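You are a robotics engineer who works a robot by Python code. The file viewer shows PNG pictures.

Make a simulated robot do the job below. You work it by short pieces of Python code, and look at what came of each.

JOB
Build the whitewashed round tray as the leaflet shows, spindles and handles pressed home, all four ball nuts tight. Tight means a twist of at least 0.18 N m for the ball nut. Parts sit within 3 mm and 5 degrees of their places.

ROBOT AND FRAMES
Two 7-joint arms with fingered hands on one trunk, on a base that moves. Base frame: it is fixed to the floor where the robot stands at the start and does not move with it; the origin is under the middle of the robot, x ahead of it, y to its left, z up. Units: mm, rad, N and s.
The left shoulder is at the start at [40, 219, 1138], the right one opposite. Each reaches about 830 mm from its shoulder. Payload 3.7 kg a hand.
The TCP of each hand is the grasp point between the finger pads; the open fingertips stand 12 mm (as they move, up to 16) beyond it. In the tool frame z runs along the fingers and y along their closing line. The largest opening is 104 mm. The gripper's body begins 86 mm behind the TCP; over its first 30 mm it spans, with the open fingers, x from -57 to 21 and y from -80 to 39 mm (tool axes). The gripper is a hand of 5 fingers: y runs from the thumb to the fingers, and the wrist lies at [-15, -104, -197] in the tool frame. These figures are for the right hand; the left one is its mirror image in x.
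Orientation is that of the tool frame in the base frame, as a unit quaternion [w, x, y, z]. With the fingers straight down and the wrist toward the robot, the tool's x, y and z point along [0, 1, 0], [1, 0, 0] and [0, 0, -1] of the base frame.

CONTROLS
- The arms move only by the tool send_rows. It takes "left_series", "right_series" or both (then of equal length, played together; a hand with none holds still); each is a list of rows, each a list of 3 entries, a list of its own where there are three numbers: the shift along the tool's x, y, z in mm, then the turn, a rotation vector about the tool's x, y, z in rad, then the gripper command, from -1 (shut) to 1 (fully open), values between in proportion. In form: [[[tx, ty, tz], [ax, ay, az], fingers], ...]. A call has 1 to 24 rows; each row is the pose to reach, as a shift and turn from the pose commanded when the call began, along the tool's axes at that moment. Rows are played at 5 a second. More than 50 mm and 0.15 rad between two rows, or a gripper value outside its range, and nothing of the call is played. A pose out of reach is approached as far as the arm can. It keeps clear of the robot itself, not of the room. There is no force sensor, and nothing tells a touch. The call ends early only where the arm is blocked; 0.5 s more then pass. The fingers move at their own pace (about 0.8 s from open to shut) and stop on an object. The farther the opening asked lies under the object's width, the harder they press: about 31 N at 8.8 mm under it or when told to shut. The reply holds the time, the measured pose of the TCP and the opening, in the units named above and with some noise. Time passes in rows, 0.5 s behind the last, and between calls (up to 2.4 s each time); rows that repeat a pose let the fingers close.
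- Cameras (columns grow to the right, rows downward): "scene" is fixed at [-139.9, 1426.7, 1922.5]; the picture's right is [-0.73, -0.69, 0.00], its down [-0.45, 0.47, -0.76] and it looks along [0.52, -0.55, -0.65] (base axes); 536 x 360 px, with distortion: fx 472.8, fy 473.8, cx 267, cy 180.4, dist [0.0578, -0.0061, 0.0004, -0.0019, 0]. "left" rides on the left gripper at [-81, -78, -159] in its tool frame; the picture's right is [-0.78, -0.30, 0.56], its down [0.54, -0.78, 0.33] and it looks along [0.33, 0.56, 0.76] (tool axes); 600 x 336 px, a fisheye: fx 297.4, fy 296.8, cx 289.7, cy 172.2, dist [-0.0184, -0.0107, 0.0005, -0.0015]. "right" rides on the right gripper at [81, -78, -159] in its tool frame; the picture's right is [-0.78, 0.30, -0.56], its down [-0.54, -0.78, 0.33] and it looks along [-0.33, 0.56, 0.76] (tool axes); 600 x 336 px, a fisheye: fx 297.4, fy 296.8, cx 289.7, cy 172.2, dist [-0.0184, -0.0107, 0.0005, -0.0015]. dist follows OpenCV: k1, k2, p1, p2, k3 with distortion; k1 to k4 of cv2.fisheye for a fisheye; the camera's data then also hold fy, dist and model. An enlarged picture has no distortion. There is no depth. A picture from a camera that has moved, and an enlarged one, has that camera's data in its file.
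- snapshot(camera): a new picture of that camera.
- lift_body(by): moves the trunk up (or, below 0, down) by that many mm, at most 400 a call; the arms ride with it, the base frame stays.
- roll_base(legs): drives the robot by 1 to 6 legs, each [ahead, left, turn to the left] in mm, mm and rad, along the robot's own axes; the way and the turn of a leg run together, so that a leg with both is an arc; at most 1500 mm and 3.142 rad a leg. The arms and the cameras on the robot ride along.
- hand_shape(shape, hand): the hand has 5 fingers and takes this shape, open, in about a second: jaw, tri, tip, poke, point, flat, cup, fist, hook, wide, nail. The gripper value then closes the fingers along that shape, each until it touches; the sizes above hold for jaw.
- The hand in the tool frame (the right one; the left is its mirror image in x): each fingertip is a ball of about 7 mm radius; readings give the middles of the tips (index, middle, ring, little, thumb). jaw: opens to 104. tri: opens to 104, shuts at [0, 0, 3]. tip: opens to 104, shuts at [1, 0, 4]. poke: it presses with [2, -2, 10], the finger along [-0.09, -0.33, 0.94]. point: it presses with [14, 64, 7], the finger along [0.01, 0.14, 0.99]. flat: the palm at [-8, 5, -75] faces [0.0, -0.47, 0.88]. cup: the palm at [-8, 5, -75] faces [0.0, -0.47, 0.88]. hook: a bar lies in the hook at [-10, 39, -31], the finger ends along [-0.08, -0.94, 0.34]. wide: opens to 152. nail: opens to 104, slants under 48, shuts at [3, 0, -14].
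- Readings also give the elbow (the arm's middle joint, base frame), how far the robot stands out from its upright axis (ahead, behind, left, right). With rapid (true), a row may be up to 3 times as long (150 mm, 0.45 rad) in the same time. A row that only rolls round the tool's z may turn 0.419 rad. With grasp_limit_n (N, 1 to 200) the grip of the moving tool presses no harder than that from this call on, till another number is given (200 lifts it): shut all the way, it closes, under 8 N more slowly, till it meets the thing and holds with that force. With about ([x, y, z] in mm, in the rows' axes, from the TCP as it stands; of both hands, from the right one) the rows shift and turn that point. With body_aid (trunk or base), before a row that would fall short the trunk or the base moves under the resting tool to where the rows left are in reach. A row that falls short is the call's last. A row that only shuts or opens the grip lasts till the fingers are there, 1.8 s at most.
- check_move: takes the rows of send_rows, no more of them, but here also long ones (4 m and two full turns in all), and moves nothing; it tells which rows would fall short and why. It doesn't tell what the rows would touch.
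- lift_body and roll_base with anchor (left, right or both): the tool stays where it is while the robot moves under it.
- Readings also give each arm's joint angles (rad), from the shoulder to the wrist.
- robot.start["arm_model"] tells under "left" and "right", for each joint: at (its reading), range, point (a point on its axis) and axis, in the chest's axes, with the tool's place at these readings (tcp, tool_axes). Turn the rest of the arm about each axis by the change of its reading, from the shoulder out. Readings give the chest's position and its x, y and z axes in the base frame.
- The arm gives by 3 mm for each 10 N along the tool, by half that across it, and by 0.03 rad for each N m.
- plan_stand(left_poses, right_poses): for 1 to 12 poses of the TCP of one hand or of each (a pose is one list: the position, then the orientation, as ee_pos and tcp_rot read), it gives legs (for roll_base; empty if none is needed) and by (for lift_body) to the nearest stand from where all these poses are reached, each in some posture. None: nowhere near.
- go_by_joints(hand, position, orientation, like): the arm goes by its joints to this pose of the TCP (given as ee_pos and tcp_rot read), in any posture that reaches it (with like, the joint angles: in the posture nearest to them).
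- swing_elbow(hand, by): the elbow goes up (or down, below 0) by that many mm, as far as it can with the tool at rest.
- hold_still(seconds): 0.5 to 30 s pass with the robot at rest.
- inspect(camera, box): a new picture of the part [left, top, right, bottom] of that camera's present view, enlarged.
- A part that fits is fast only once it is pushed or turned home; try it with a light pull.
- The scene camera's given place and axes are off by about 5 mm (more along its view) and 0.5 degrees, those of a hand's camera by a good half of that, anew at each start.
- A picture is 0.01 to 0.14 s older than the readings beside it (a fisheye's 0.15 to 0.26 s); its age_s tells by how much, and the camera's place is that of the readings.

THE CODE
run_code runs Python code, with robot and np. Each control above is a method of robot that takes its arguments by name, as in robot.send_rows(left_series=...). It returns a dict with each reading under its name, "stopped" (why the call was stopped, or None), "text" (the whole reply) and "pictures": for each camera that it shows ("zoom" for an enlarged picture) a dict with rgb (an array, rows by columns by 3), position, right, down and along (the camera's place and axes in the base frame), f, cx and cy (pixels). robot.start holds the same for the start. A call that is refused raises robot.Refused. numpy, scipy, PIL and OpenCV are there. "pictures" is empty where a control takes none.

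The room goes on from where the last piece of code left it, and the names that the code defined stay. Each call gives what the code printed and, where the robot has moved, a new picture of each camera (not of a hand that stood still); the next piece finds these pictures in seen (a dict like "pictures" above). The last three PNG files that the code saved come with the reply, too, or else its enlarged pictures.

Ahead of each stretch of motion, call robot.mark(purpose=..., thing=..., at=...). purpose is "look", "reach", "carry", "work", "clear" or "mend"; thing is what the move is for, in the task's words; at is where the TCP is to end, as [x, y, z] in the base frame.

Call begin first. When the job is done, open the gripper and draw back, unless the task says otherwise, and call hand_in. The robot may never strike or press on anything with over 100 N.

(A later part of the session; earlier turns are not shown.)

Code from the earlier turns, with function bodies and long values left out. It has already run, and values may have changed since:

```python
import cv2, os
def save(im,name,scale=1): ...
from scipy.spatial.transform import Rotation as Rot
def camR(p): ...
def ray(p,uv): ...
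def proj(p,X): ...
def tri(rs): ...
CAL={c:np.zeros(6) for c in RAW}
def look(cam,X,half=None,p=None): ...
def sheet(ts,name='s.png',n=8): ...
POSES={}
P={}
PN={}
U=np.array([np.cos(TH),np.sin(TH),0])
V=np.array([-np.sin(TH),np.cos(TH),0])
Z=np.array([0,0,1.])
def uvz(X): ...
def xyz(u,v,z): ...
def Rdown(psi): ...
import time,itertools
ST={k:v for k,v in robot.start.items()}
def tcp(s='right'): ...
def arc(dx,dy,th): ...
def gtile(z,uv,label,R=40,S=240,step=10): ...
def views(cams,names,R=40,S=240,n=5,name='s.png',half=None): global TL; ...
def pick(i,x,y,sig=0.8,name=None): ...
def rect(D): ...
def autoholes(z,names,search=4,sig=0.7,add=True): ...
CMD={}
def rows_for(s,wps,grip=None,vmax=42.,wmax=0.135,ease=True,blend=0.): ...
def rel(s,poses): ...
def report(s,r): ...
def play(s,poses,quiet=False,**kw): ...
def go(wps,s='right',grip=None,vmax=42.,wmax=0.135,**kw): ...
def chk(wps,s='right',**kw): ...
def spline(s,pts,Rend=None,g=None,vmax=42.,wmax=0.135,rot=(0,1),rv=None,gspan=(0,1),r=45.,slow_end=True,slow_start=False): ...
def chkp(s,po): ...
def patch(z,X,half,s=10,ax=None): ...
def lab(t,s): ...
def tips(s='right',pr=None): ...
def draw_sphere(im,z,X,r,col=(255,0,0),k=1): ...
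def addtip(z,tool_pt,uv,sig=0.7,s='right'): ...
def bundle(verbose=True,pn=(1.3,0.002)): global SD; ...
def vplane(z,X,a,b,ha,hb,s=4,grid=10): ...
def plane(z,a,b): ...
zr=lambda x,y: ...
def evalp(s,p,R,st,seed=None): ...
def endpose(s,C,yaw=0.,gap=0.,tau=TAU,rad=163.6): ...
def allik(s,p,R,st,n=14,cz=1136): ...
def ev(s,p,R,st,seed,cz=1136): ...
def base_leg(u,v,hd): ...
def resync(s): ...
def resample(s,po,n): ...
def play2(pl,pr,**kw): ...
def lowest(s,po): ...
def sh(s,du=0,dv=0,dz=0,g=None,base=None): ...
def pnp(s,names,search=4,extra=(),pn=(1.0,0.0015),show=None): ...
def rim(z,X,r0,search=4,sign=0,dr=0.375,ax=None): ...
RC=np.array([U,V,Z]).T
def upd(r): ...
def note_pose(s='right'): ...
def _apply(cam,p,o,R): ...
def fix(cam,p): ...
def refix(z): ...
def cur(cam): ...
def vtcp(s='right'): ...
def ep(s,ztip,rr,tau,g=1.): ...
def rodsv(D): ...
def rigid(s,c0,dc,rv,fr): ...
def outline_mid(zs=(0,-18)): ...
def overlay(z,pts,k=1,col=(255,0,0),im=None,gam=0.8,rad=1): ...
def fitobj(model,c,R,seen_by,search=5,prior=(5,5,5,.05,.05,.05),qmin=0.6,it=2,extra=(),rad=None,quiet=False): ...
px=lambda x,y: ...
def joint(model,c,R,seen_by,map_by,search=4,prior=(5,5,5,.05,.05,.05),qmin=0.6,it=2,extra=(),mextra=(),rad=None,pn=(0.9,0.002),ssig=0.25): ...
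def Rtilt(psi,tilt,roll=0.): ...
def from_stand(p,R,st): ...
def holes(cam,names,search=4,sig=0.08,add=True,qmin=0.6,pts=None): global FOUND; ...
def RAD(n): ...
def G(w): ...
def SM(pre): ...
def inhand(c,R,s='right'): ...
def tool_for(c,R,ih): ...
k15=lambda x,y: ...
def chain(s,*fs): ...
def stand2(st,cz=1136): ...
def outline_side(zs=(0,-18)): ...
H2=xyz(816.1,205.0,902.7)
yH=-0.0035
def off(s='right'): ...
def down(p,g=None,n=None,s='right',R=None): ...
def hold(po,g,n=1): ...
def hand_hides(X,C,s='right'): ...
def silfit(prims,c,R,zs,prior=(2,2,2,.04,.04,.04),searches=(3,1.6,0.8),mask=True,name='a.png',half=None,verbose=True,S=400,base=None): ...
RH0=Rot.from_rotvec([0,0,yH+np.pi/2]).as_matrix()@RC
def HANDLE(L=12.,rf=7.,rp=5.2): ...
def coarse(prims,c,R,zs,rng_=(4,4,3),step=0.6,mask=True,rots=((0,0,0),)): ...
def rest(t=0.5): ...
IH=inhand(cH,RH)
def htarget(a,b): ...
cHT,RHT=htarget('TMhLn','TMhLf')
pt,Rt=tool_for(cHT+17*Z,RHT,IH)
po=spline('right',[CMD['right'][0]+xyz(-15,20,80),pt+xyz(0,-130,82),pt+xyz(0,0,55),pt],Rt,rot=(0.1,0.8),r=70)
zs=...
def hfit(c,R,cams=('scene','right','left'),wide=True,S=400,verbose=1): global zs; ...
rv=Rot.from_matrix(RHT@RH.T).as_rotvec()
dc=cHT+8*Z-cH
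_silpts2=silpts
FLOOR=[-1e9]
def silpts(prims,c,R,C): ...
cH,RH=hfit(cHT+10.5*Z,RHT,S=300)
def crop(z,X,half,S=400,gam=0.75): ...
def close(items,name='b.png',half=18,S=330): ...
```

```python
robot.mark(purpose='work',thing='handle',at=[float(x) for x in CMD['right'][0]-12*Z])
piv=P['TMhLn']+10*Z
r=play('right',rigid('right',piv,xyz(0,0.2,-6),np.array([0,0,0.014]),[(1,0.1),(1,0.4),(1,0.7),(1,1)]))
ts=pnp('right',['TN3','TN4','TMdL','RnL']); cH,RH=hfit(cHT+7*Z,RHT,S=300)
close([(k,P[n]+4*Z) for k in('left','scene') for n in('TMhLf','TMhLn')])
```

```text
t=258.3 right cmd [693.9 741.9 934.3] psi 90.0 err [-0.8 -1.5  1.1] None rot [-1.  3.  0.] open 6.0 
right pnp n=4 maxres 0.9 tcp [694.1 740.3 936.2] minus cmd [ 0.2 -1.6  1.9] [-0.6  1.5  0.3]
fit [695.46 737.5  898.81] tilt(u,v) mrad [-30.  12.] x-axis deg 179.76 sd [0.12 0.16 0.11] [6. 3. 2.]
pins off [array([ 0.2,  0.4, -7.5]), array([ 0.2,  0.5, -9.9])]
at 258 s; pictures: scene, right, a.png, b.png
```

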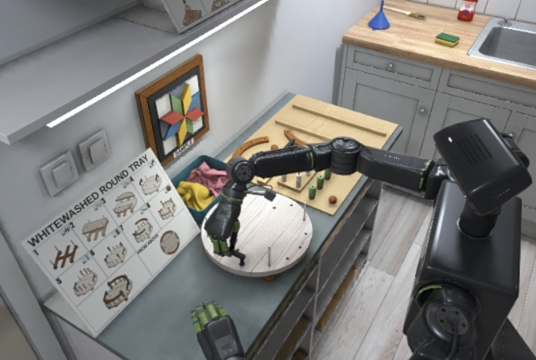

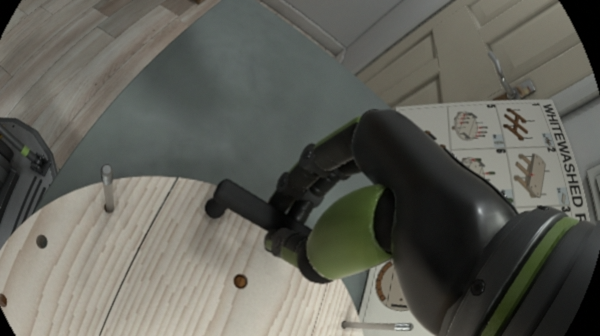

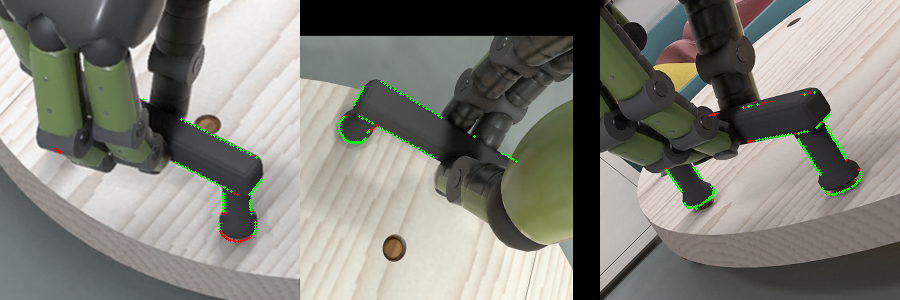

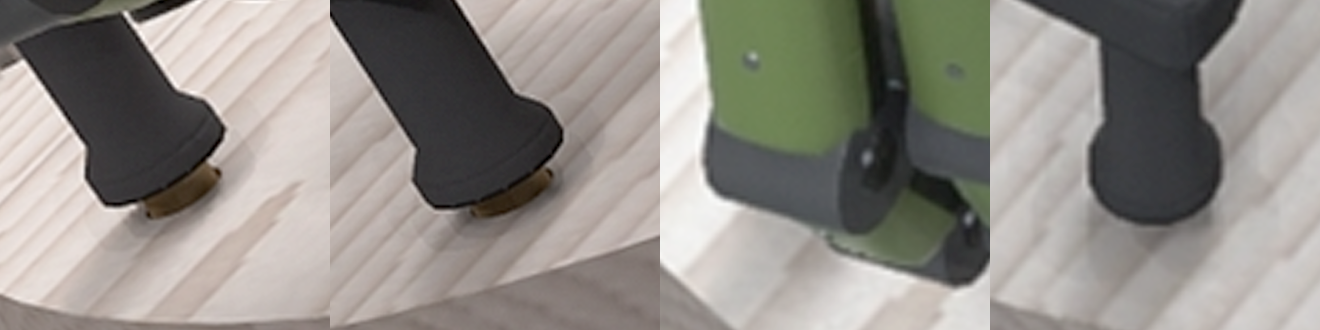

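```python
r=play('right',[sh('right',0,0,dz) for dz in(-3,-6,-8.5,-11,-11)])
ts=pnp('right',['TN3','TN4','TMdL','RnL']); cH,RH=hfit(cHT,RHT,S=300,wide=False); print(ST['right_fingertips'])
close([(k,P[n]+4*Z) for k in('left','scene') for n in('TMhLf','TMhLn')])
```

```text
t=259.4 right cmd [693.9 741.9 923.3] psi 90.0 err [ 0.2 -2.2  8.2] None rot [ 5. -1.  0.] open 6.1 
right pnp n=3 maxres 1.0 tcp [694.5 739.7 931.6] minus cmd [ 0.5 -2.1  8.3] [ 3.3 -2.6 -1.3]
fit [696.54 735.86 895.32] tilt(u,v) mrad [-47.  43.] x-axis deg 179.88 sd [0.19 0.33 0.16] [12.  4.  3.]
pins off [array([  1.5,  -1.5, -10.3]), array([  1.5,  -1.6, -14.1])]
[[8.3, 6.9, 2.4], [-7.7, 8.1, 2.8], [-24.4, -3.4, -65.2], [-36.9, -5.2, -70.0], [0.1, -14.2, 2.5]]
at 259 s; pictures: scene, right, a.png, b.png
```

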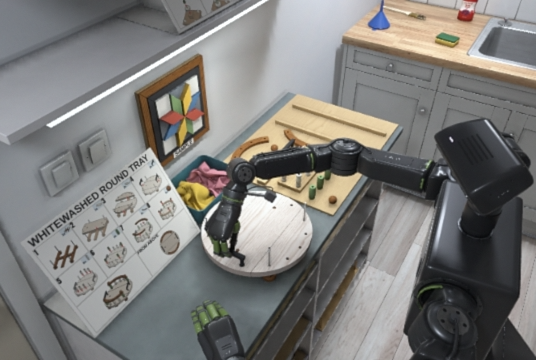

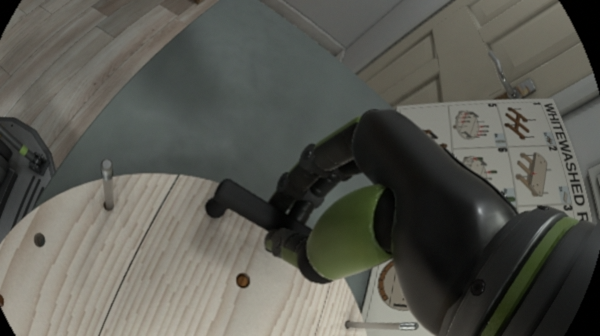

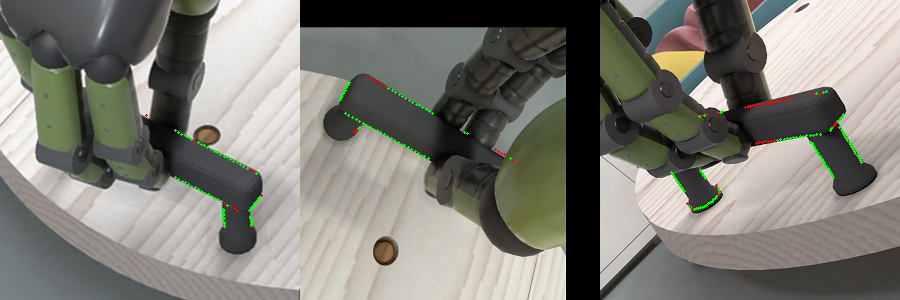

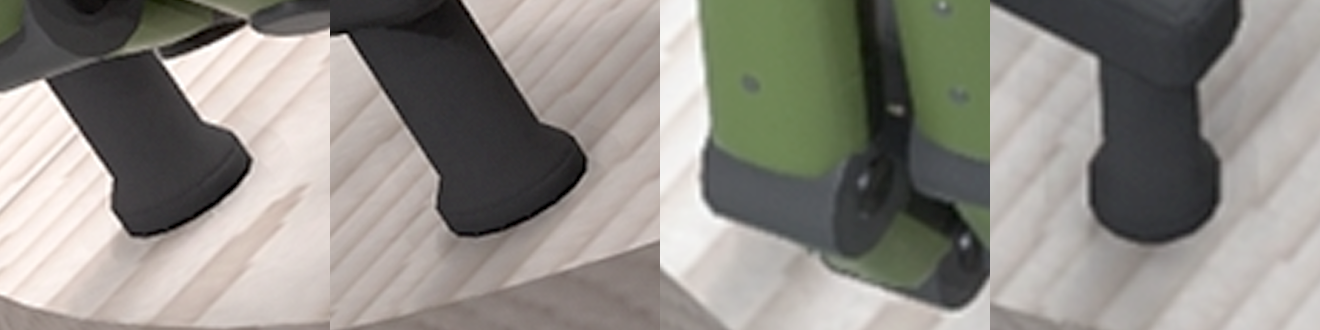

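```python
def zof(names,cam='scene'):
    holes(cam,names,add=False,search=3); out={}
    for n,f in FOUND.items():
        o,d=ray(f[0],f[1]); A=np.c_[d,-Z]; t=np.linalg.lstsq(A,P[n]-o,rcond=None)[0]; out[n]=(round(float(t[1]),1),round(float(np.linalg.norm(A@t-(P[n]-o))),1))
    print(cam,'rise, side miss',out)
zof(['TMhRf','TMhRn','TMdR','TMdL','TN2','TN4','TF3'])
r=play('right',[sh('right',0,0,dz) for dz in(4,8,10,11.3,11.3)])
ts=pnp('right',['TN3','TN4','RnL']); zof(['TMhRf','TMhRn','TMdR','TMdL','TN2','TN4','TF3'])
close([('left',P[n]+4*Z) for n in('TMhLf','TMhLn')]+[('left',xyz(622,745,890)),('scene',xyz(622,745,890))])
```

```text
scene rise, side miss {'TMhRn': (0.8, 0.2), 'TMdR': (0.7, 0.1), 'TMdL': (-0.3, 0.0), 'TN2': (0.7, 0.1), 'TN4': (-0.1, 0.0)}
t=260.7 right cmd [693.9 741.9 934.6] psi 90.0 err [ 0.5 -1.2 -1.3] None rot [2. 5. 0.] open 6.0 
right pnp n=2 maxres 0.5 tcp [694.4 740.  933.9] minus cmd [ 0.5 -1.9 -0.7] [1.4 2.5 2.3]
scene rise, side miss {'TMhRn': (-0.6, 0.0), 'TN4': (-0.2, 0.0)}
at 261 s; pictures: scene, b.png
```

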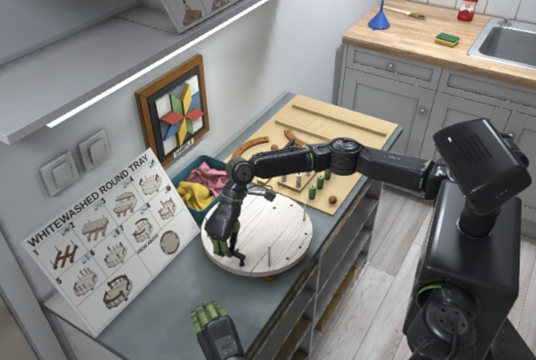

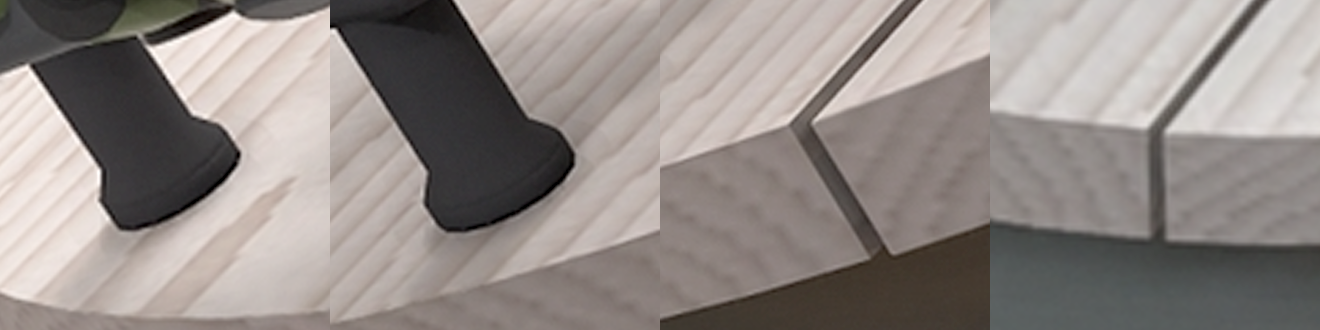

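```python
robot.mark(purpose='clear',thing='handle',at=[float(x) for x in CMD['right'][0]+60*Z])
r=play('right',[sh('right',0,0,-1.8),sh('right',0,0,-1.8,G(38)),sh('right',0,0,-1.8,G(38))])
robot.mark(purpose='reach',thing='handle',at=[float(x) for x in H2])
pg=np.r_[H2[:2],901.3]+xyz(-0.4,1.0,0)
po=spline('right',[CMD['right'][0]+90*Z,xyz(700,540,1020),pg+xyz(-10,40,95),pg+xyz(0,0,50),pg],Rdown(yH),rot=(0.15,0.8),r=70,slow_start=True); print(lowest('right',po))
if chkp('right',po):
    r=play('right',po); ts=pnp('right',['A3','A4','A5','sS2','sS1','sS3']); print([uvz(t-H2).round(1) for t in tips()])
    zof(['TMhRf','TMhRn','TMdR','TMdL','TN2','TN4','TF3','RnL','RnR']); close([('left',P[n]+4*Z) for n in('TMhLf','TMhLn')]+[('left',xyz(622,745,890)),('scene',H2)])
```

```text
t=262.6 right cmd [693.9 741.9 932.8] psi 90.0 err [-0.5 -0.6  0.9] None rot [ 3.  3. -2.] open 38.1 
[ 931.  948.  973.  999. 1009. 1009. 1009. 1008. 1006. 1005. 1002.  999.  997.  994.  992.  989.  984.  963.  930.  904.  890.]
21 rows: every row is in reach
t=267.3 right cmd [815.7 206.  901.3] psi -0.2 err [-0.9 -1.7  0.4] None rot [0. 3. 5.] open 38.1 
right pnp n=5 maxres 0.4 tcp [814.6 204.5 901.3] minus cmd [-1.1 -1.5  0. ] [-0.3  3.6  4.2]
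[array([23.9,  7.9, -5.1]), array([24. , -9.8, -5.8]), array([ -8. , -26. ,  54.9]), array([ -9.3, -38.3,  60.8]), array([-28.7,  -0.8,  -4.1])]
scene rise, side miss {'TMhRn': (-0.6, 0.0), 'TMdR': (-0.5, 0.1), 'TMdL': (-0.4, 0.2), 'TN2': (0.6, 0.0), 'TN4': (-0.2, 0.0), 'TF3': (0.0, 0.0), 'RnL': (-0.2, 0.1), 'RnR': (-0.1, 0.1)}
at 267 s; pictures: scene, right, b.png
```

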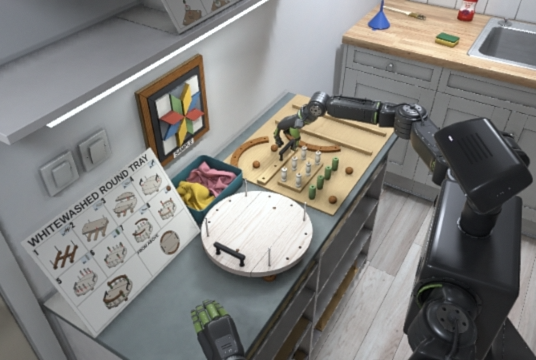

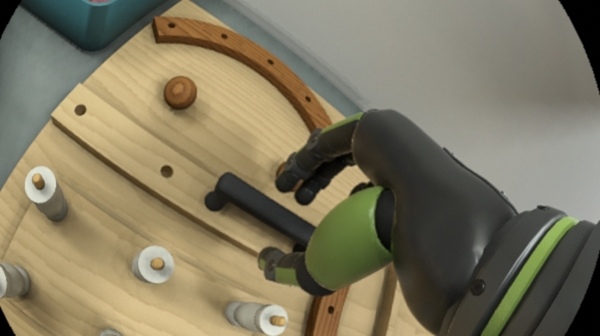

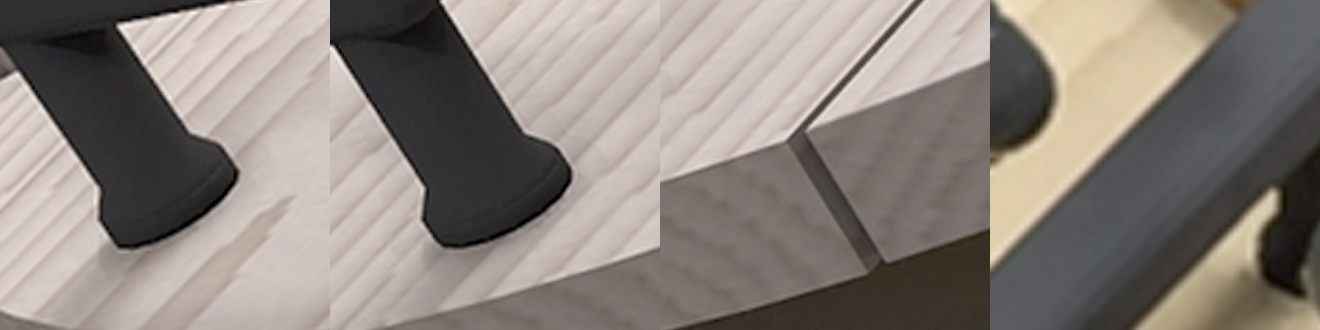

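```python
FLOOR[0]=-1e9
def remap(names,cam='scene'):
    holes(cam,names,add=False,search=3,qmin=0.5)
    for n,f in FOUND.items(): print(n,uvz(f[2]-P[n])[:2].round(2),end='; '); P[n]=f[2].copy()
    print()
remap(['TMhRf','TMhRn','TMdR','TMdL'])
r=play('right',[sh('right',1.6,0.5,0)]+[sh('right',1.6,0.5,0,-1)]*3)
robot.mark(purpose='carry',thing='handle',at=[float(x) for x in xyz(694.6,461,933)])
r=play('right',[sh('right',0,0,dz) for dz in(4,10,18,32,48)]); rest(1.0); print(ST['right_fingertips'])
ts=pnp('right',['A3','A4','A5','sS2','sS1','sS3'])
cH=np.r_[H2[:2],863.6+48]; zs=[look('scene',cH),look('right',cH,half=62)]
cH,RH=coarse(HANDLE(),cH,RH0,zs,rng_=(3,3,2.4),rots=list(itertools.product((-.05,0,.05),(-.05,0,.05),(-.09,-.06,-.03,0,.03,.06,.09))))
cH,RH=silfit(HANDLE(),cH,RH,zs,prior=(2,2,2,.05,.05,.04),verbose=1,S=350); IH=inhand(cH,RH); print(IH[0])
```

```text
TMhRn [-0.24  0.57]; TMdR [-0.19  0.46]; TMdL [-0.07  0.36]; 
t=269.4 right cmd [817.3 206.5 901.3] psi -0.2 err [ 0.1 -2.6 -0.8] None rot [-0. -3.  1.] open 2.5 
t=271.3 right cmd [817.3 206.5 949.3] psi -0.2 err [ 1.  -1.3 -1.7] None rot [-2. -1.  1.] open 2.2 
[[8.7, 5.9, 4.8], [-8.5, 7.5, 3.9], [-25.4, -4.4, -66.5], [-37.2, -5.3, -70.8], [-1.8, -16.3, 1.8]]
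right pnp n=5 maxres 0.3 tcp [817.  206.1 948.6] minus cmd [-0.3 -0.4 -0.7] [-0.5 -0.1  1.5]
fit [812.89 204.5  912.89] tilt(u,v) mrad [-17.  57.] x-axis deg 92.84 sd [0.21 0.23 0.4 ] [6. 5. 4.]
[-1.6  -4.08 35.74]
at 272 s; pictures: scene, right, a.png
```

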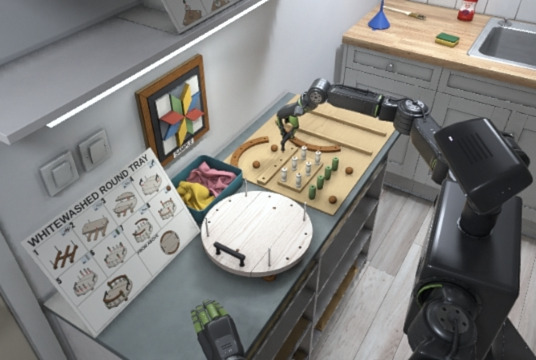

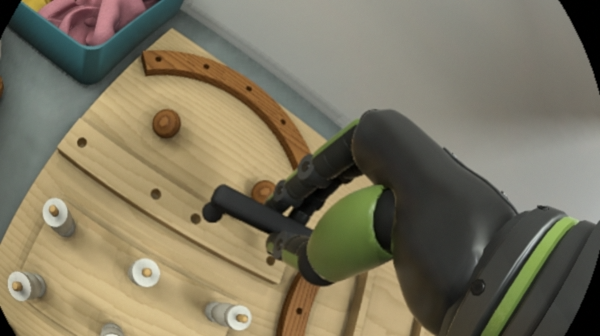

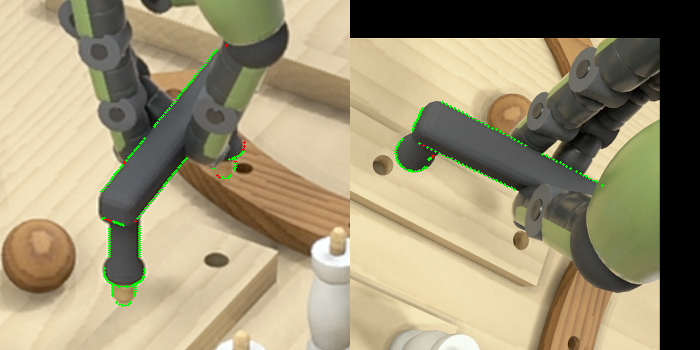

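```python
P['TMhRf']=P['TMhRf']+xyz(-0.24,0.55,0); P['TMhLf']=P['TMhLf']+xyz(0,0.4,0); P['TMhLn']=P['TMhLn']+xyz(0,0.4,0)
cHT,RHT=htarget('TMhRn','TMhRf'); pt,Rt=tool_for(cHT+17*Z,RHT,IH); print(uvz(pt),uvz(Rt[:,2]))
po=spline('right',[CMD['right'][0]+xyz(-10,10,45),pt+xyz(20,-70,45),pt+xyz(0,0,30),pt],Rt,rot=(0.1,0.85),r=60); print(np.array([uvz(p[0]) for p in po]).round()[::2])
if chkp('right',po):
    r=play('right',po); rest(); print(ST['right_joint angles'])
    ts=pnp('right',['TN2','TN3','RnR','G1','G2','sS4'])+pnp('left',['TN4','TN3','TF2','TF3','TMdL'],search=2.5); sheet(ts,n=12)
    p,R=vtcp(); cH,RH=hfit(p+R@IH[0],R@IH[1])
```

```text
[695.12 466.3  948.25] [-0.06 -0.01 -1.  ]
[[808. 218. 983.]
 [788. 253. 994.]
 [769. 292. 994.]
 [749. 330. 994.]
 [730. 368. 993.]
 [713. 407. 990.]
 [699. 451. 981.]
 [695. 466. 948.]]
15 rows: every row is in reach
t=275.8 right cmd [695.1 466.3 948.2] psi 86.9 err [-1.   1.2 -1. ] None rot [ 2.  4. -3.] open 1.9 
[1.491, 0.826, -1.395, 1.286, 2.023, -1.326, -0.942]
right pnp n=3 maxres 4.6 tcp [694.7 468.3 945.4] minus cmd [-0.4  2.  -2.8] [ 2.   2.4 -4.7]
left pnp n=1 maxres 0.0 tcp [548.2 978.7 992.6] minus cmd [-0.8 -0.4 -0.3] [-0.2  1.4 -0.3]
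fit [694.71 463.21 910.51] tilt(u,v) mrad [18. 14.] x-axis deg -179.81 sd [0.1  0.19 0.1 ] [7. 2. 3.]
pins off [array([0.1, 1.7, 2.2]), array([0.1, 1.2, 3.7])]
at 276 s; pictures: scene, right, s.png, a.png
```

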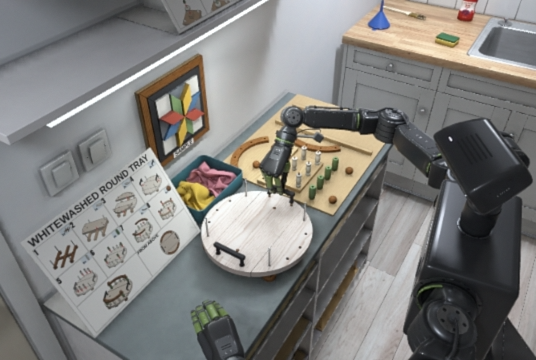

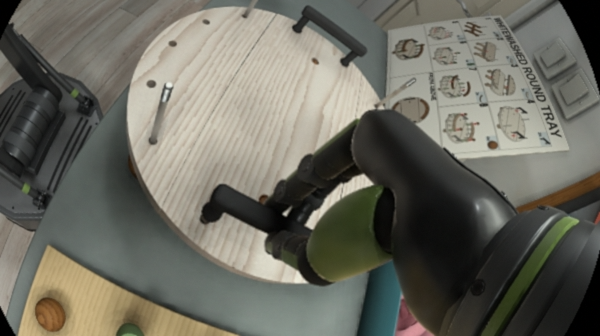

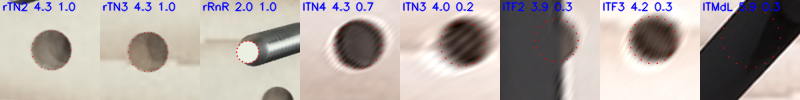

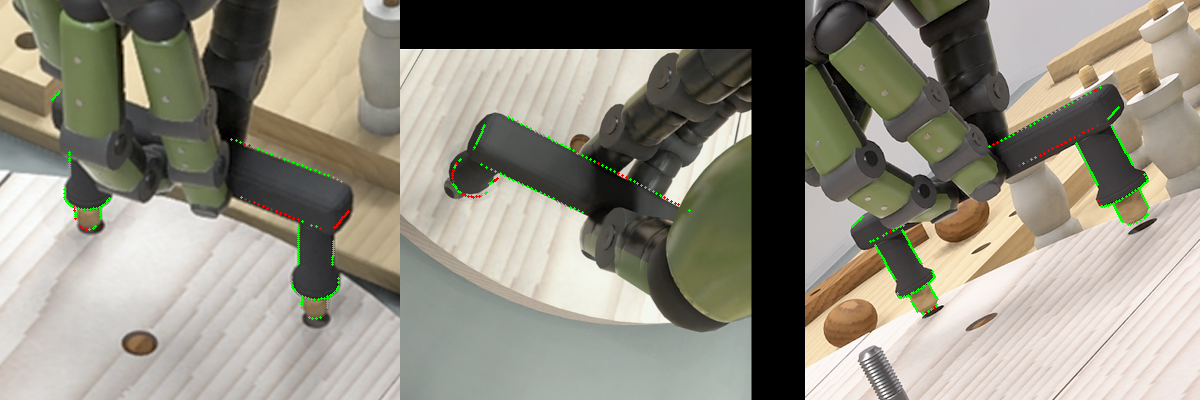

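```python
RODS=['RfL','RfR','RnL','RnR']; RODZ={n:900. for n in RODS}
def campnp(s,hs=(),rods=RODS,name=None,verbose=1,prior=(1.0,1.0,1.0,.002,.002,.002),searches=(2.5,1.2,0.6),half=55):
    pid=note_pose(s); p=cur(s); o=p['position']; prims=[]; zs=[]
    for n in rods:
        q=uvz(P[n]-o); z0=RODZ[n]-o[2]
        if RODZ[n]<950: prims.append(('rod','cyl',q[0],q[1],2.95,z0,q[2]-12))
        prims+=[('thr','cyl',q[0],q[1],2.9,q[2]-9,q[2]-2),('tip','top',q[0],q[1],2.05,q[2])]
    for n in hs: q=uvz(P[n]-o); prims.append(('hole','top',q[0],q[1],RAD(n),q[2]))
    done=[]
    for X in [P[n]-(968-max(RODZ[n],900))/2*Z for n in rods]+[P[n] for n in hs]:
        if any(np.all(np.abs(proj(z,X)-300)<170) and np.all(np.abs(proj(z,X+30*Z)-300)<280) for z in zs): continue
        z=look(s,X,half=half)
        if z is not None: zs.append(z)
    c,R=silfit(prims,o,RC,zs,prior=prior,searches=searches,mask=True,name=name,verbose=verbose-1,S=300)
    dR=R@RC.T; Rc=dR.T@camR(p); oc=o-dR.T@(c-o); o0,R0=POSES[pid]
    PN[pid]=np.r_[R0.T@(oc-o0),Rot.from_matrix(R0.T@Rc).as_rotvec()]-CAL[s]
    pt,Rt=vtcp(s); print(s,'views',len(zs),'tcp',uvz(pt).round(2),'minus cmd',uvz(pt-CMD[s][0]).round(2),(uvz(Rot.from_matrix(Rt@CMD[s][1].T).as_rotvec())*1000).round(1))
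remap(['TN2','TN3','TN4','TF2','TF3','TF4','TMdL','TMdR'])
del PN[note_pose('right')]; del PN[note_pose('left')]
campnp('right',['TN2','TN3','TN4','TMdL'],name='s.png',verbose=3); campnp('left',['TN2','TN3','TN4','TF3','TF4','TMdR'],name='b.png',verbose=3)
cH,RH=hfit(cH,RH,verbose=2)
```

```text
TN2 [ 0.25 -0.53]; TN3 [-0.15  0.17]; TN4 [-0.11  0.13]; TF2 [0.06 0.04]; TF3 [0.02 0.01]; TF4 [-0.02 -0.  ]; TMdL [-0.    0.03]; TMdR [-0.01 -0.01]; 
fit [ 620.41  394.86 1108.14] tilt(u,v) mrad [0. 0.] x-axis deg -0.01 sd [0.27 0.24 0.41] [1. 1. 1.]
   right {'rod': (140, -0.15), 'thr': (16, -0.1), 'tip': (12, -0.1)}
   right {}
   right {'rod': (140, -0.15), 'thr': (16, -0.07), 'tip': (12, -0.05), 'hole': (78, -0.05)}
   right {'rod': (66, -0.24), 'hole': (66, -0.0)}
   right {'hole': (33, -0.06)}
right views 5 tcp [694.88 467.49 946.89] minus cmd [-0.24  1.19 -1.36] [ 1.4  0.5 -3.7]
fit [ 366.77 1002.39 1067.77] tilt(u,v) mrad [2. 2.] x-axis deg 0.11 sd [0.16 0.16 0.28] [1. 0. 0.]
   left {'rod': (114, -0.05), 'thr': (16, -0.2), 'tip': (12, 0.04), 'hole': (26, -0.1)}
   left {'rod': (147, -0.21), 'thr': (27, -0.26), 'tip': (24, -0.08), 'hole': (13, -0.06)}
   left {'rod': (278, -0.21), 'thr': (27, -0.17), 'tip': (17, -0.06), 'hole': (59, -0.05)}
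   left {'rod': (140, -0.18), 'thr': (16, -0.22), 'tip': (12, 0.05), 'hole': (52, -0.05)}
   left {'rod': (140, -0.18), 'thr': (16, -0.22), 'tip': (12, 0.05), 'hole': (78, -0.05)}
   left {'rod': (215, -0.21), 'hole': (111, -0.06)}
   left {'rod': (109, -0.05), 'hole': (52, -0.1)}
left views 7 tcp [548.85 978.04 992.68] minus cmd [-0.17 -1.07 -0.22] [ 0.9 -0.5 -2.2]
fit [694.31 462.95 910.56] tilt(u,v) mrad [17.  9.] x-axis deg 179.87 sd [0.1  0.16 0.09] [6. 2. 2.]
   scene {'pin': (24, -0.11), 'tip': (10, -0.0), 'foot': (6, 0.05), 'fb': (42, -0.02), 'post': (40, 0.03), 'bar': (61, 0.31)}
   right {'foot': (4, 0.18), 'fb': (21, 0.06), 'post': (8, 0.22), 'bar': (72, -0.11)}
   left {'pin': (40, -0.02), 'tip': (16, -0.24), 'foot': (8, 0.26), 'fb': (42, -0.04), 'post': (86, 0.12), 'bar': (83, 0.28)}
pins off [array([-0.3,  1.2,  2.3]), array([-0.3,  1.2,  3.7])]
at 276 s; pictures: s.png, a.png
```

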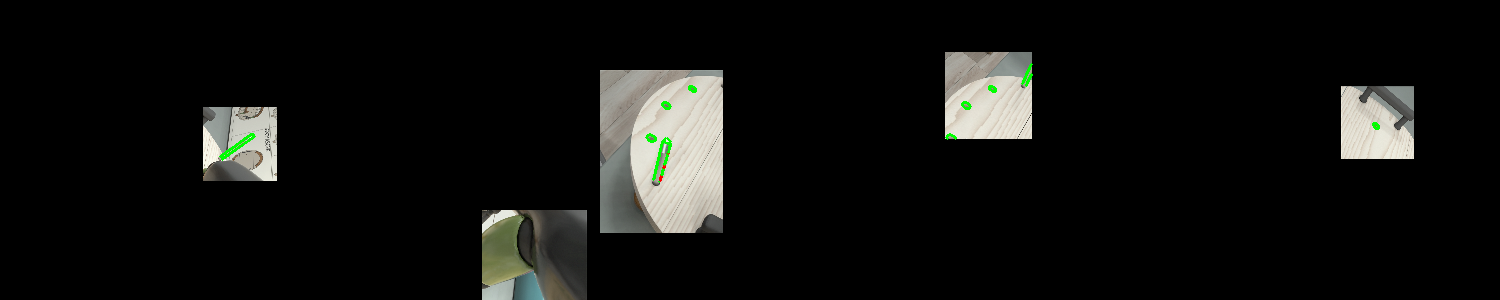

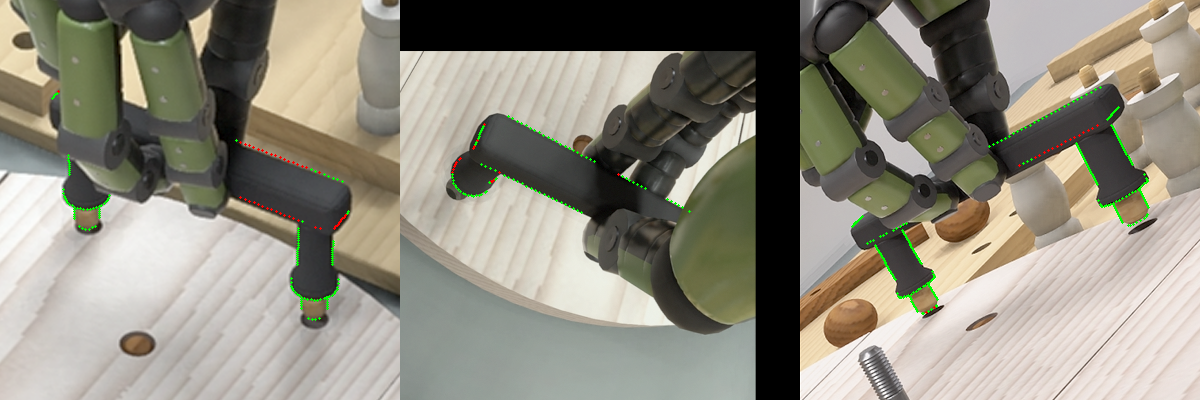

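```python
LEFTPOSE=cur('left')
rv=Rot.from_matrix(RHT@RH.T).as_rotvec(); dc=cHT+6*Z-cH
r=play('right',rigid('right',cH,dc,rv,[(1,0.06),(1,0.25),(1,0.5),(1,0.75),(1,1)]))
FLOOR[0]=896.3; campnp('right',['TN2','TN3','TN4']); cH,RH=hfit(cHT+7*Z,RHT,S=300)
close([(k,P[n]+4*Z) for k in('left','scene') for n in('TMhRf','TMhRn')])
```

```text
t=278.2 right cmd [694.6 464.6 939.3] psi 86.8 err [-0.4 -0.3  0.3] None rot [ 3.  2. -2.] open 1.9 
right views 4 tcp [695.1  464.3  939.61] minus cmd [ 0.5  -0.34  0.34] [ 2.   7.3 -1.4]
fit [695.01 461.36 901.03] tilt(u,v) mrad [17. -9.] x-axis deg -179.74 sd [0.12 0.23 0.11] [7. 3. 3.]
pins off [array([ 0.4,  0.1, -7.2]), array([ 0.4, -0.5, -5.8])]
at 278 s; pictures: scene, right, a.png, b.png
```

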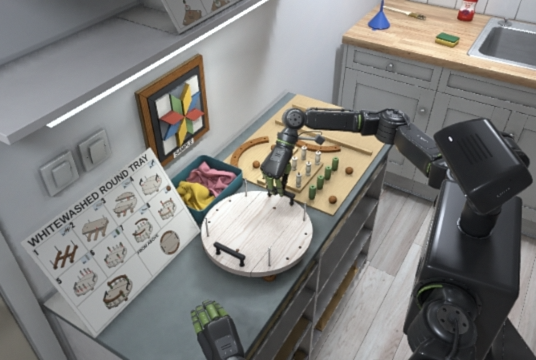

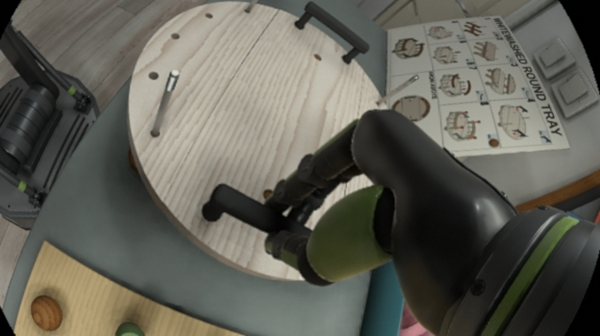

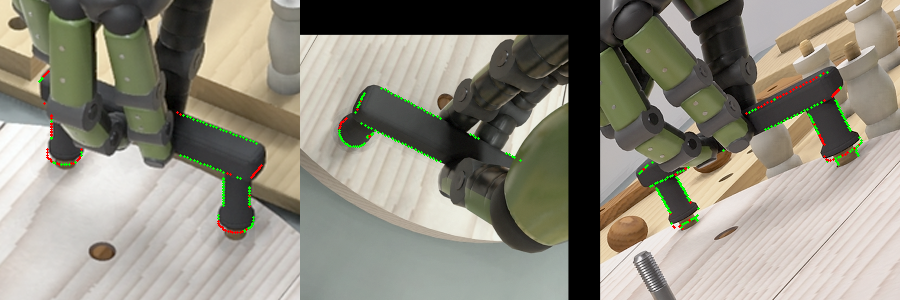

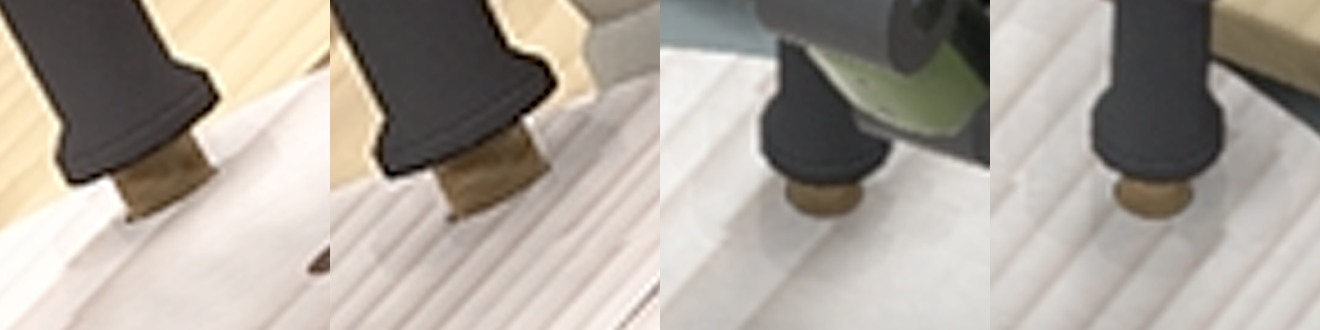

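```python
robot.mark(purpose='work',thing='handle',at=[float(x) for x in CMD['right'][0]-7*Z])
r=play('right',[sh('right',-0.3,0,dz) for dz in(-3.5,-7,-10,-13,-13)])
campnp('right',['TN2','TN3','TN4']); zof(['TMdR','TMdL','TN2','TN4','TF2'])
close([(k,P[n]+4*Z) for k in('left','scene') for n in('TMhRf','TMhRn')],'a.png')
d=(vtcp()[0]-CMD['right'][0])[2]; print('give',d)
up=d+1.3+2.6
r=play('right',[sh('right',0,0,dz) for dz in(4,up-3,up-1,up,up)]); campnp('right',['TN2','TN3','TN4']); zof(['TMdR','TMdL','TN2','TN4','TF2'])
close([(k,P[n]+4*Z) for k in('left','scene') for n in('TMhRf','TMhRn')])
```

```text
t=279.2 right cmd [694.3 464.6 926.3] psi 86.8 err [-0.2 -1.   5.3] None rot [ 5. -0. -2.] open 2.2 
right views 4 tcp [694.47 464.99 932.13] minus cmd [0.17 0.34 5.86] [ 4.6  3.3 -1.8]
scene rise, side miss {'TMdR': (0.0, 0.0), 'TMdL': (0.1, 0.0), 'TN2': (0.0, 0.0), 'TN4': (0.0, 0.0), 'TF2': (0.0, 0.0)}
give 5.857945792232158
t=280.5 right cmd [694.3 464.6 936. ] psi 86.8 err [ 0.3  0.3 -1.8] None rot [-1.  5. -0.] open 1.8 
right views 4 tcp [694.14 464.38 934.64] minus cmd [-0.16 -0.27 -1.39] [ 0.2  5.2 -0.9]
scene rise, side miss {'TMdL': (1.0, 0.6), 'TN4': (-0.0, 0.0), 'TF2': (0.0, 0.0)}
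at 281 s; pictures: scene, right, a.png, b.png
```

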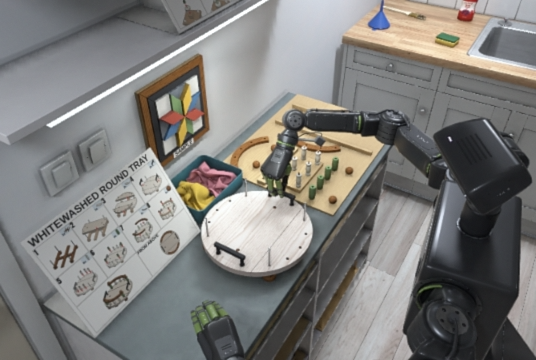

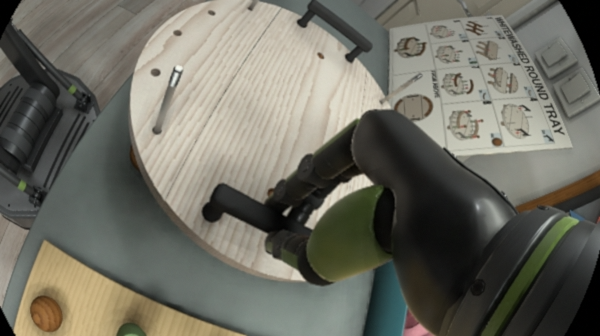

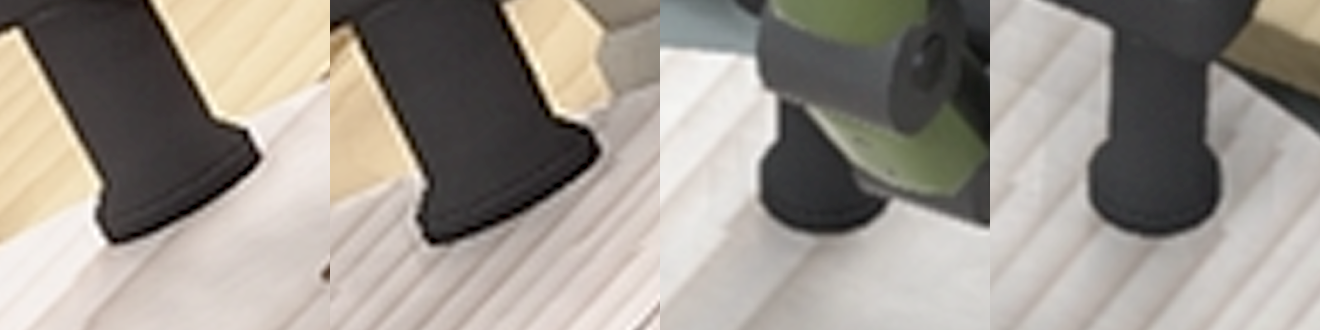

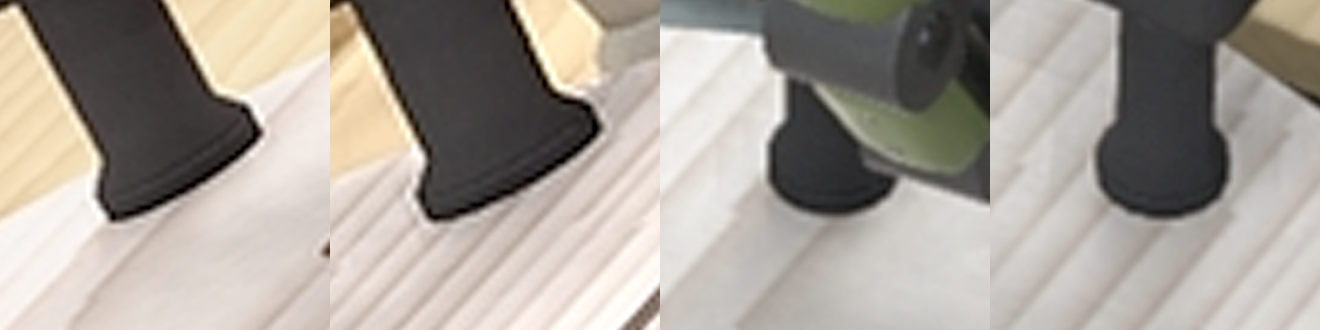

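```python
robot.mark(purpose='clear',thing='handle',at=[float(x) for x in CMD['right'][0]+40*Z])
r=play('right',[sh('right',0,0,-3),sh('right',0,0,-3.5),sh('right',0,0,-3.5,G(34)),sh('right',0,0,-3.5,G(34))])
pS=np.r_[P['sS4'][:2],899.5+3.2]
robot.mark(purpose='reach',thing='spindle',at=[float(x) for x in pS])
po=spline('right',[CMD['right'][0]+50*Z,pS+xyz(0,0,75),pS+40*Z],Rdown(0),rot=(0.2,0.95),r=40,slow_start=True); print(lowest('right',po)); r=play('right',po)
FLOOR[0]=-1e9; remap(['TN2','TN3','TN4','TF2','TF3','TF4','TMdL','TMdR']); ts=pnp('right',['sS1','sS4','G1','RnR','RfR','sS2'])
ims=[]
for cam,n in(('right','sS4'),('right','sS1'),('left','sS4'),('scene','sS1')):
    X=P[n]-20*Z; z=look(cam,X); d=X-z['position']; a=np.cross(d,Z); a/=np.linalg.norm(a)
    if cam=='right': ims.append(crop(z,X,32,480))
    else: ims.append(cv2.resize(vplane(z,X,a,Z,20,40,s=6,grid=5),(241,480)))
save(np.hstack(ims),'a.png')
```

```text
t=282.6 right cmd [694.3 464.6 932.5] psi 86.8 err [-1.6 -0.7  0.3] None rot [ 1.  6. -4.] open 35.2 
[930. 947. 962. 968. 969. 969. 968. 968. 968. 967. 967. 964. 955. 944. 932.]
t=286.2 right cmd [697.  337.1 942.7] psi 0.0 err [ 1.2 -1.5 -0.5] None rot [ 4.  1. -1.] open 35.2 
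TN2 [-0.59  0.08]; TN3 [-0.36  0.1 ]; TN4 [-0.12  0.05]; TF2 [-0.09 -0.34]; TF3 [-0.23 -0.31]; TF4 [-0.32 -0.3 ]; TMdL [-0.22 -1.68]; TMdR [-0.81 -1.44]; 
right pnp n=2 maxres 0.1 tcp [697.  335.7 942.4] minus cmd [-0.  -1.4 -0.3] [ 4.5  2.4 -1.6]
at 286 s; pictures: scene, right, a.png
```

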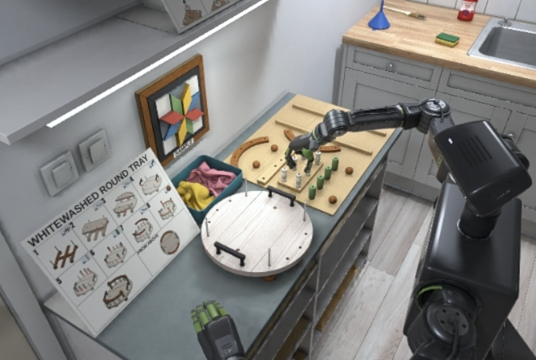

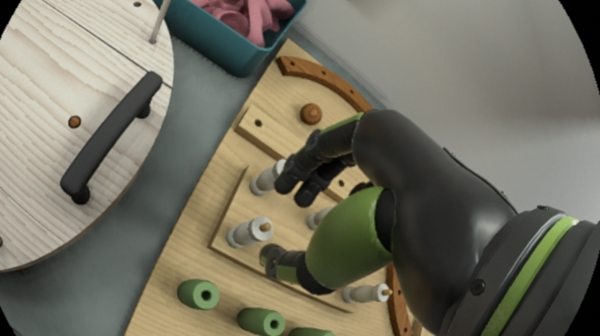

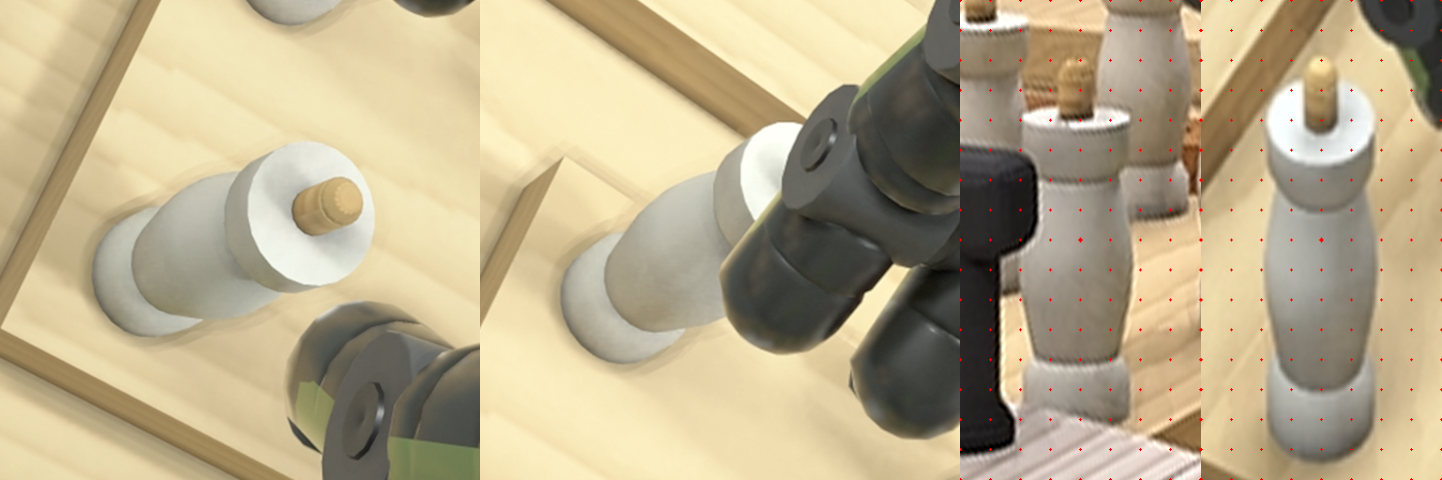

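```python
def rodprims(o,rods=RODS):
    prims=[]
    for n in rods:
        q=uvz(P[n]-o); z0=RODZ[n]-o[2]
        if RODZ[n]<950: prims.append(('rod','cyl',q[0],q[1],2.8,z0,q[2]-12))
        prims+=[('thr','cyl',q[0],q[1],2.75,q[2]-9,q[2]-2),('tip','top',q[0],q[1],2.05,q[2])]
    return prims
def trayshift(apply=True,rods=RODS,search=(2.5,1.2,0.7)):
    """level shift and turn of the whole frame, from its rods in the scene camera"""
    o=np.mean([P[n] for n in RODS],0); zs=[look('scene',P[n]-20*Z) for n in rods]
    c,R=silfit(rodprims(o,rods),o,RC,zs,prior=(3,3,0.02,1e-4,1e-4,.02),searches=search,name=None,verbose=0); d=R@RC.T
    print('tray moved',uvz(c-o).round(2),'mrad %.1f'%(1000*Rot.from_matrix(d).as_rotvec()[2]))
    if apply:
        for n in RODS: P[n]=np.r_[(c+d@(P[n]-o))[:2],P[n][2]]
    return c-o
trayshift()
def campnp(s,hs=(),rods=RODS,name=None,verbose=1,prior=(1.0,1.0,1.0,.002,.002,.002),searches=(2.5,1.2,0.6),half=55,more=()):
    pid=note_pose(s); p=cur(s); o=p['position']; prims=rodprims(o,rods); zs=[]
    for n in hs: q=uvz(P[n]-o); prims.append(('hole','top',q[0],q[1],RAD(n)-0.05,q[2]))
    for X in [P[n]-(968-max(RODZ[n],900))/2*Z for n in rods]+[P[n] for n in hs]:
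        if hand_hides(X[None],o)[0] or any(np.all(np.abs(proj(z,X)-300)<190) and np.all(np.abs(proj(z,X+30*Z)-300)<280) for z in zs): continue
        z=look(s,X,half=half)
        if z is not None: zs.append(z)
    c,R=silfit(prims,o,RC,zs,prior=prior,searches=searches,mask=True,name=name,verbose=verbose-1,S=300)
    dR=R@RC.T; Rc=dR.T@camR(p); oc=o-dR.T@(c-o); o0,R0=POSES[pid]
    PN[pid]=np.r_[R0.T@(oc-o0),Rot.from_matrix(R0.T@Rc).as_rotvec()]-CAL[s]
    pt,Rt=vtcp(s); print(s,'views',len(zs),'tcp',uvz(pt).round(2),'minus cmd',uvz(pt-CMD[s][0]).round(2),(uvz(Rot.from_matrix(Rt@CMD[s][1].T).as_rotvec())*1000).round(1))
campnp('left',['TN2','TN3','TN4','TF3','TF4'])
for n in('TMdR','TMdL'):
    rs=[]
    for cam in('scene','left','right'):
        z=look(cam,P[n]); f=None if z is None else rim(z,P[n],5.4,3)
        if f is not None and f[2]>0.5: rs.append(ray(z,proj(z,f[0])))
    if len(rs)>1: X,e=tri(rs); print(n,uvz(X),e)
close([('left',xyz(622,745,890)),('left',xyz(769,745,890)),('right',xyz(622,453,890)),('right',xyz(769,453,890))],half=25)
```

```text
tray moved [-0.15  0.02  0.  ] mrad -1.8
left views 6 tcp [548.63 977.8  992.9 ] minus cmd [-0.39 -1.32  0.  ] [ 0.5 -0.3 -2.4]
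TMdR [693.72 497.5  895.58] [0.1, 0.1]
at 286 s; pictures: b.png
```

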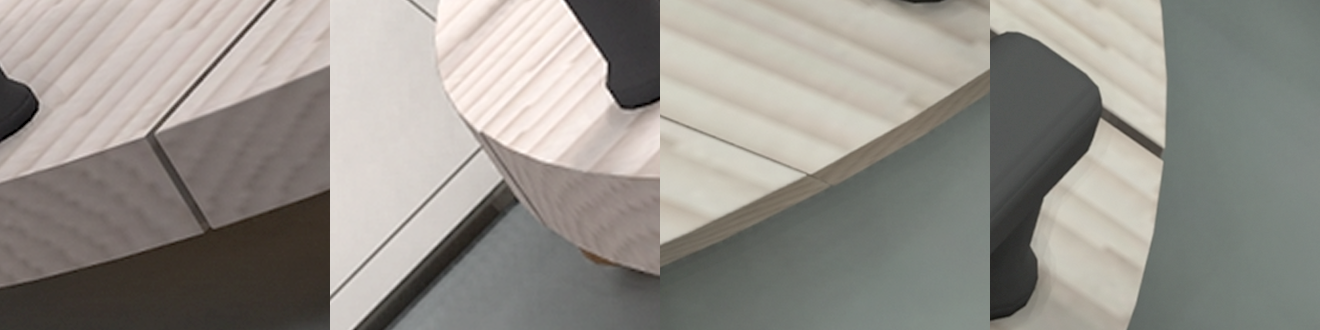

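```python
pg=np.r_[P['sS4'][:2],901.5]-off()
r=play('right',hold(down(pg),-1,3),grasp_limit_n=20); print(ST['right_fingertips'])
robot.mark(purpose='carry',thing='spindle',at=[float(x) for x in P['TF4']+38*Z])
r=play('right',[sh('right',0,0,dz) for dz in(4,10,18,32,48)]); rest(1.0); print(ST['right_fingertips'])
ts=pnp('right',['G1','G2','RnR','RfR','A1','A2'])
def SPIN(L=12.):
    return [('tp','cyl',0,0,2.75,51,57.5),('tf','top',0,0,9.05,50),('head','cyl',0,0,9.0,43.5,49.3),('belly','cyl',0,0,9.1,24.5,28),('base','cyl',0,0,9.0,1.2,5.5),('bb','bot',0,0,8.9,0.2),('pin','cyl',0,0,3.9,-L+2,-1),('tip','bot',0,0,2.8,-L)]
cP=np.r_[P['sS4'][:2],863.3+48]; zs=[look('scene',cP+20*Z),look('right',cP+20*Z,half=40),look('left',cP+20*Z)]; zs=[z for z in zs if z is not None]
save(np.hstack([crop(z,cP+22*Z,42,430) for z in zs]),'b.png')
TILTS=list(itertools.product((-.12,-.06,0,.06,.12),(-.12,-.06,0,.06,.12),(0,)))
cP,RP=coarse(SPIN(),cP,RC,zs,rng_=(4.8,4.8,2.4),step=0.8,rots=TILTS); cP,RP=silfit(SPIN(),cP,RP,zs,prior=(2,2,2,.08,.08,.001),verbose=2,S=430)
```

```text
t=289.3 right cmd [697.  338.6 901.8] psi 0.0 err [-0.6 -1.7  0.7] None rot [ 6. -1.  0.] open 4.9 
[[7.7, 3.8, 3.0], [-4.6, 13.0, 5.1], [-24.9, -7.0, -62.5], [-36.0, -6.1, -69.7], [-2.2, -10.4, 2.1]]
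t=290.9 right cmd [697.  338.6 949.8] psi 0.0 err [-1.1 -0.7  0.2] None rot [4. 1. 0.] open 0.0 
[[10.1, -1.9, 2.2], [-10.9, -7.6, -1.1], [-24.9, -6.8, -62.8], [-35.9, -8.4, -68.2], [0.4, 9.3, -2.6]]
right pnp n=4 maxres 1.0 tcp [696.9 337.3 949.7] minus cmd [-0.1 -1.3 -0.2] [ 3.9  1.9 -0.4]
fit [699.07 333.14 913.08] tilt(u,v) mrad [-136.  133.] x-axis deg 0.52 sd [0.35 0.69 0.22] [12. 12.  1.]
   scene {'tf': (14, -0.11)}
   right {'tf': (14, 0.02), 'head': (1, -0.34), 'belly': (1, -0.24), 'base': (4, 0.16), 'bb': (12, 0.09)}
   left {'tf': (11, 0.07), 'head': (1, -0.59), 'belly': (5, 0.02), 'base': (8, 0.28), 'bb': (18, -0.02), 'pin': (14, 0.28), 'tip': (8, -0.07)}
at 292 s; pictures: scene, right, b.png, a.png
```

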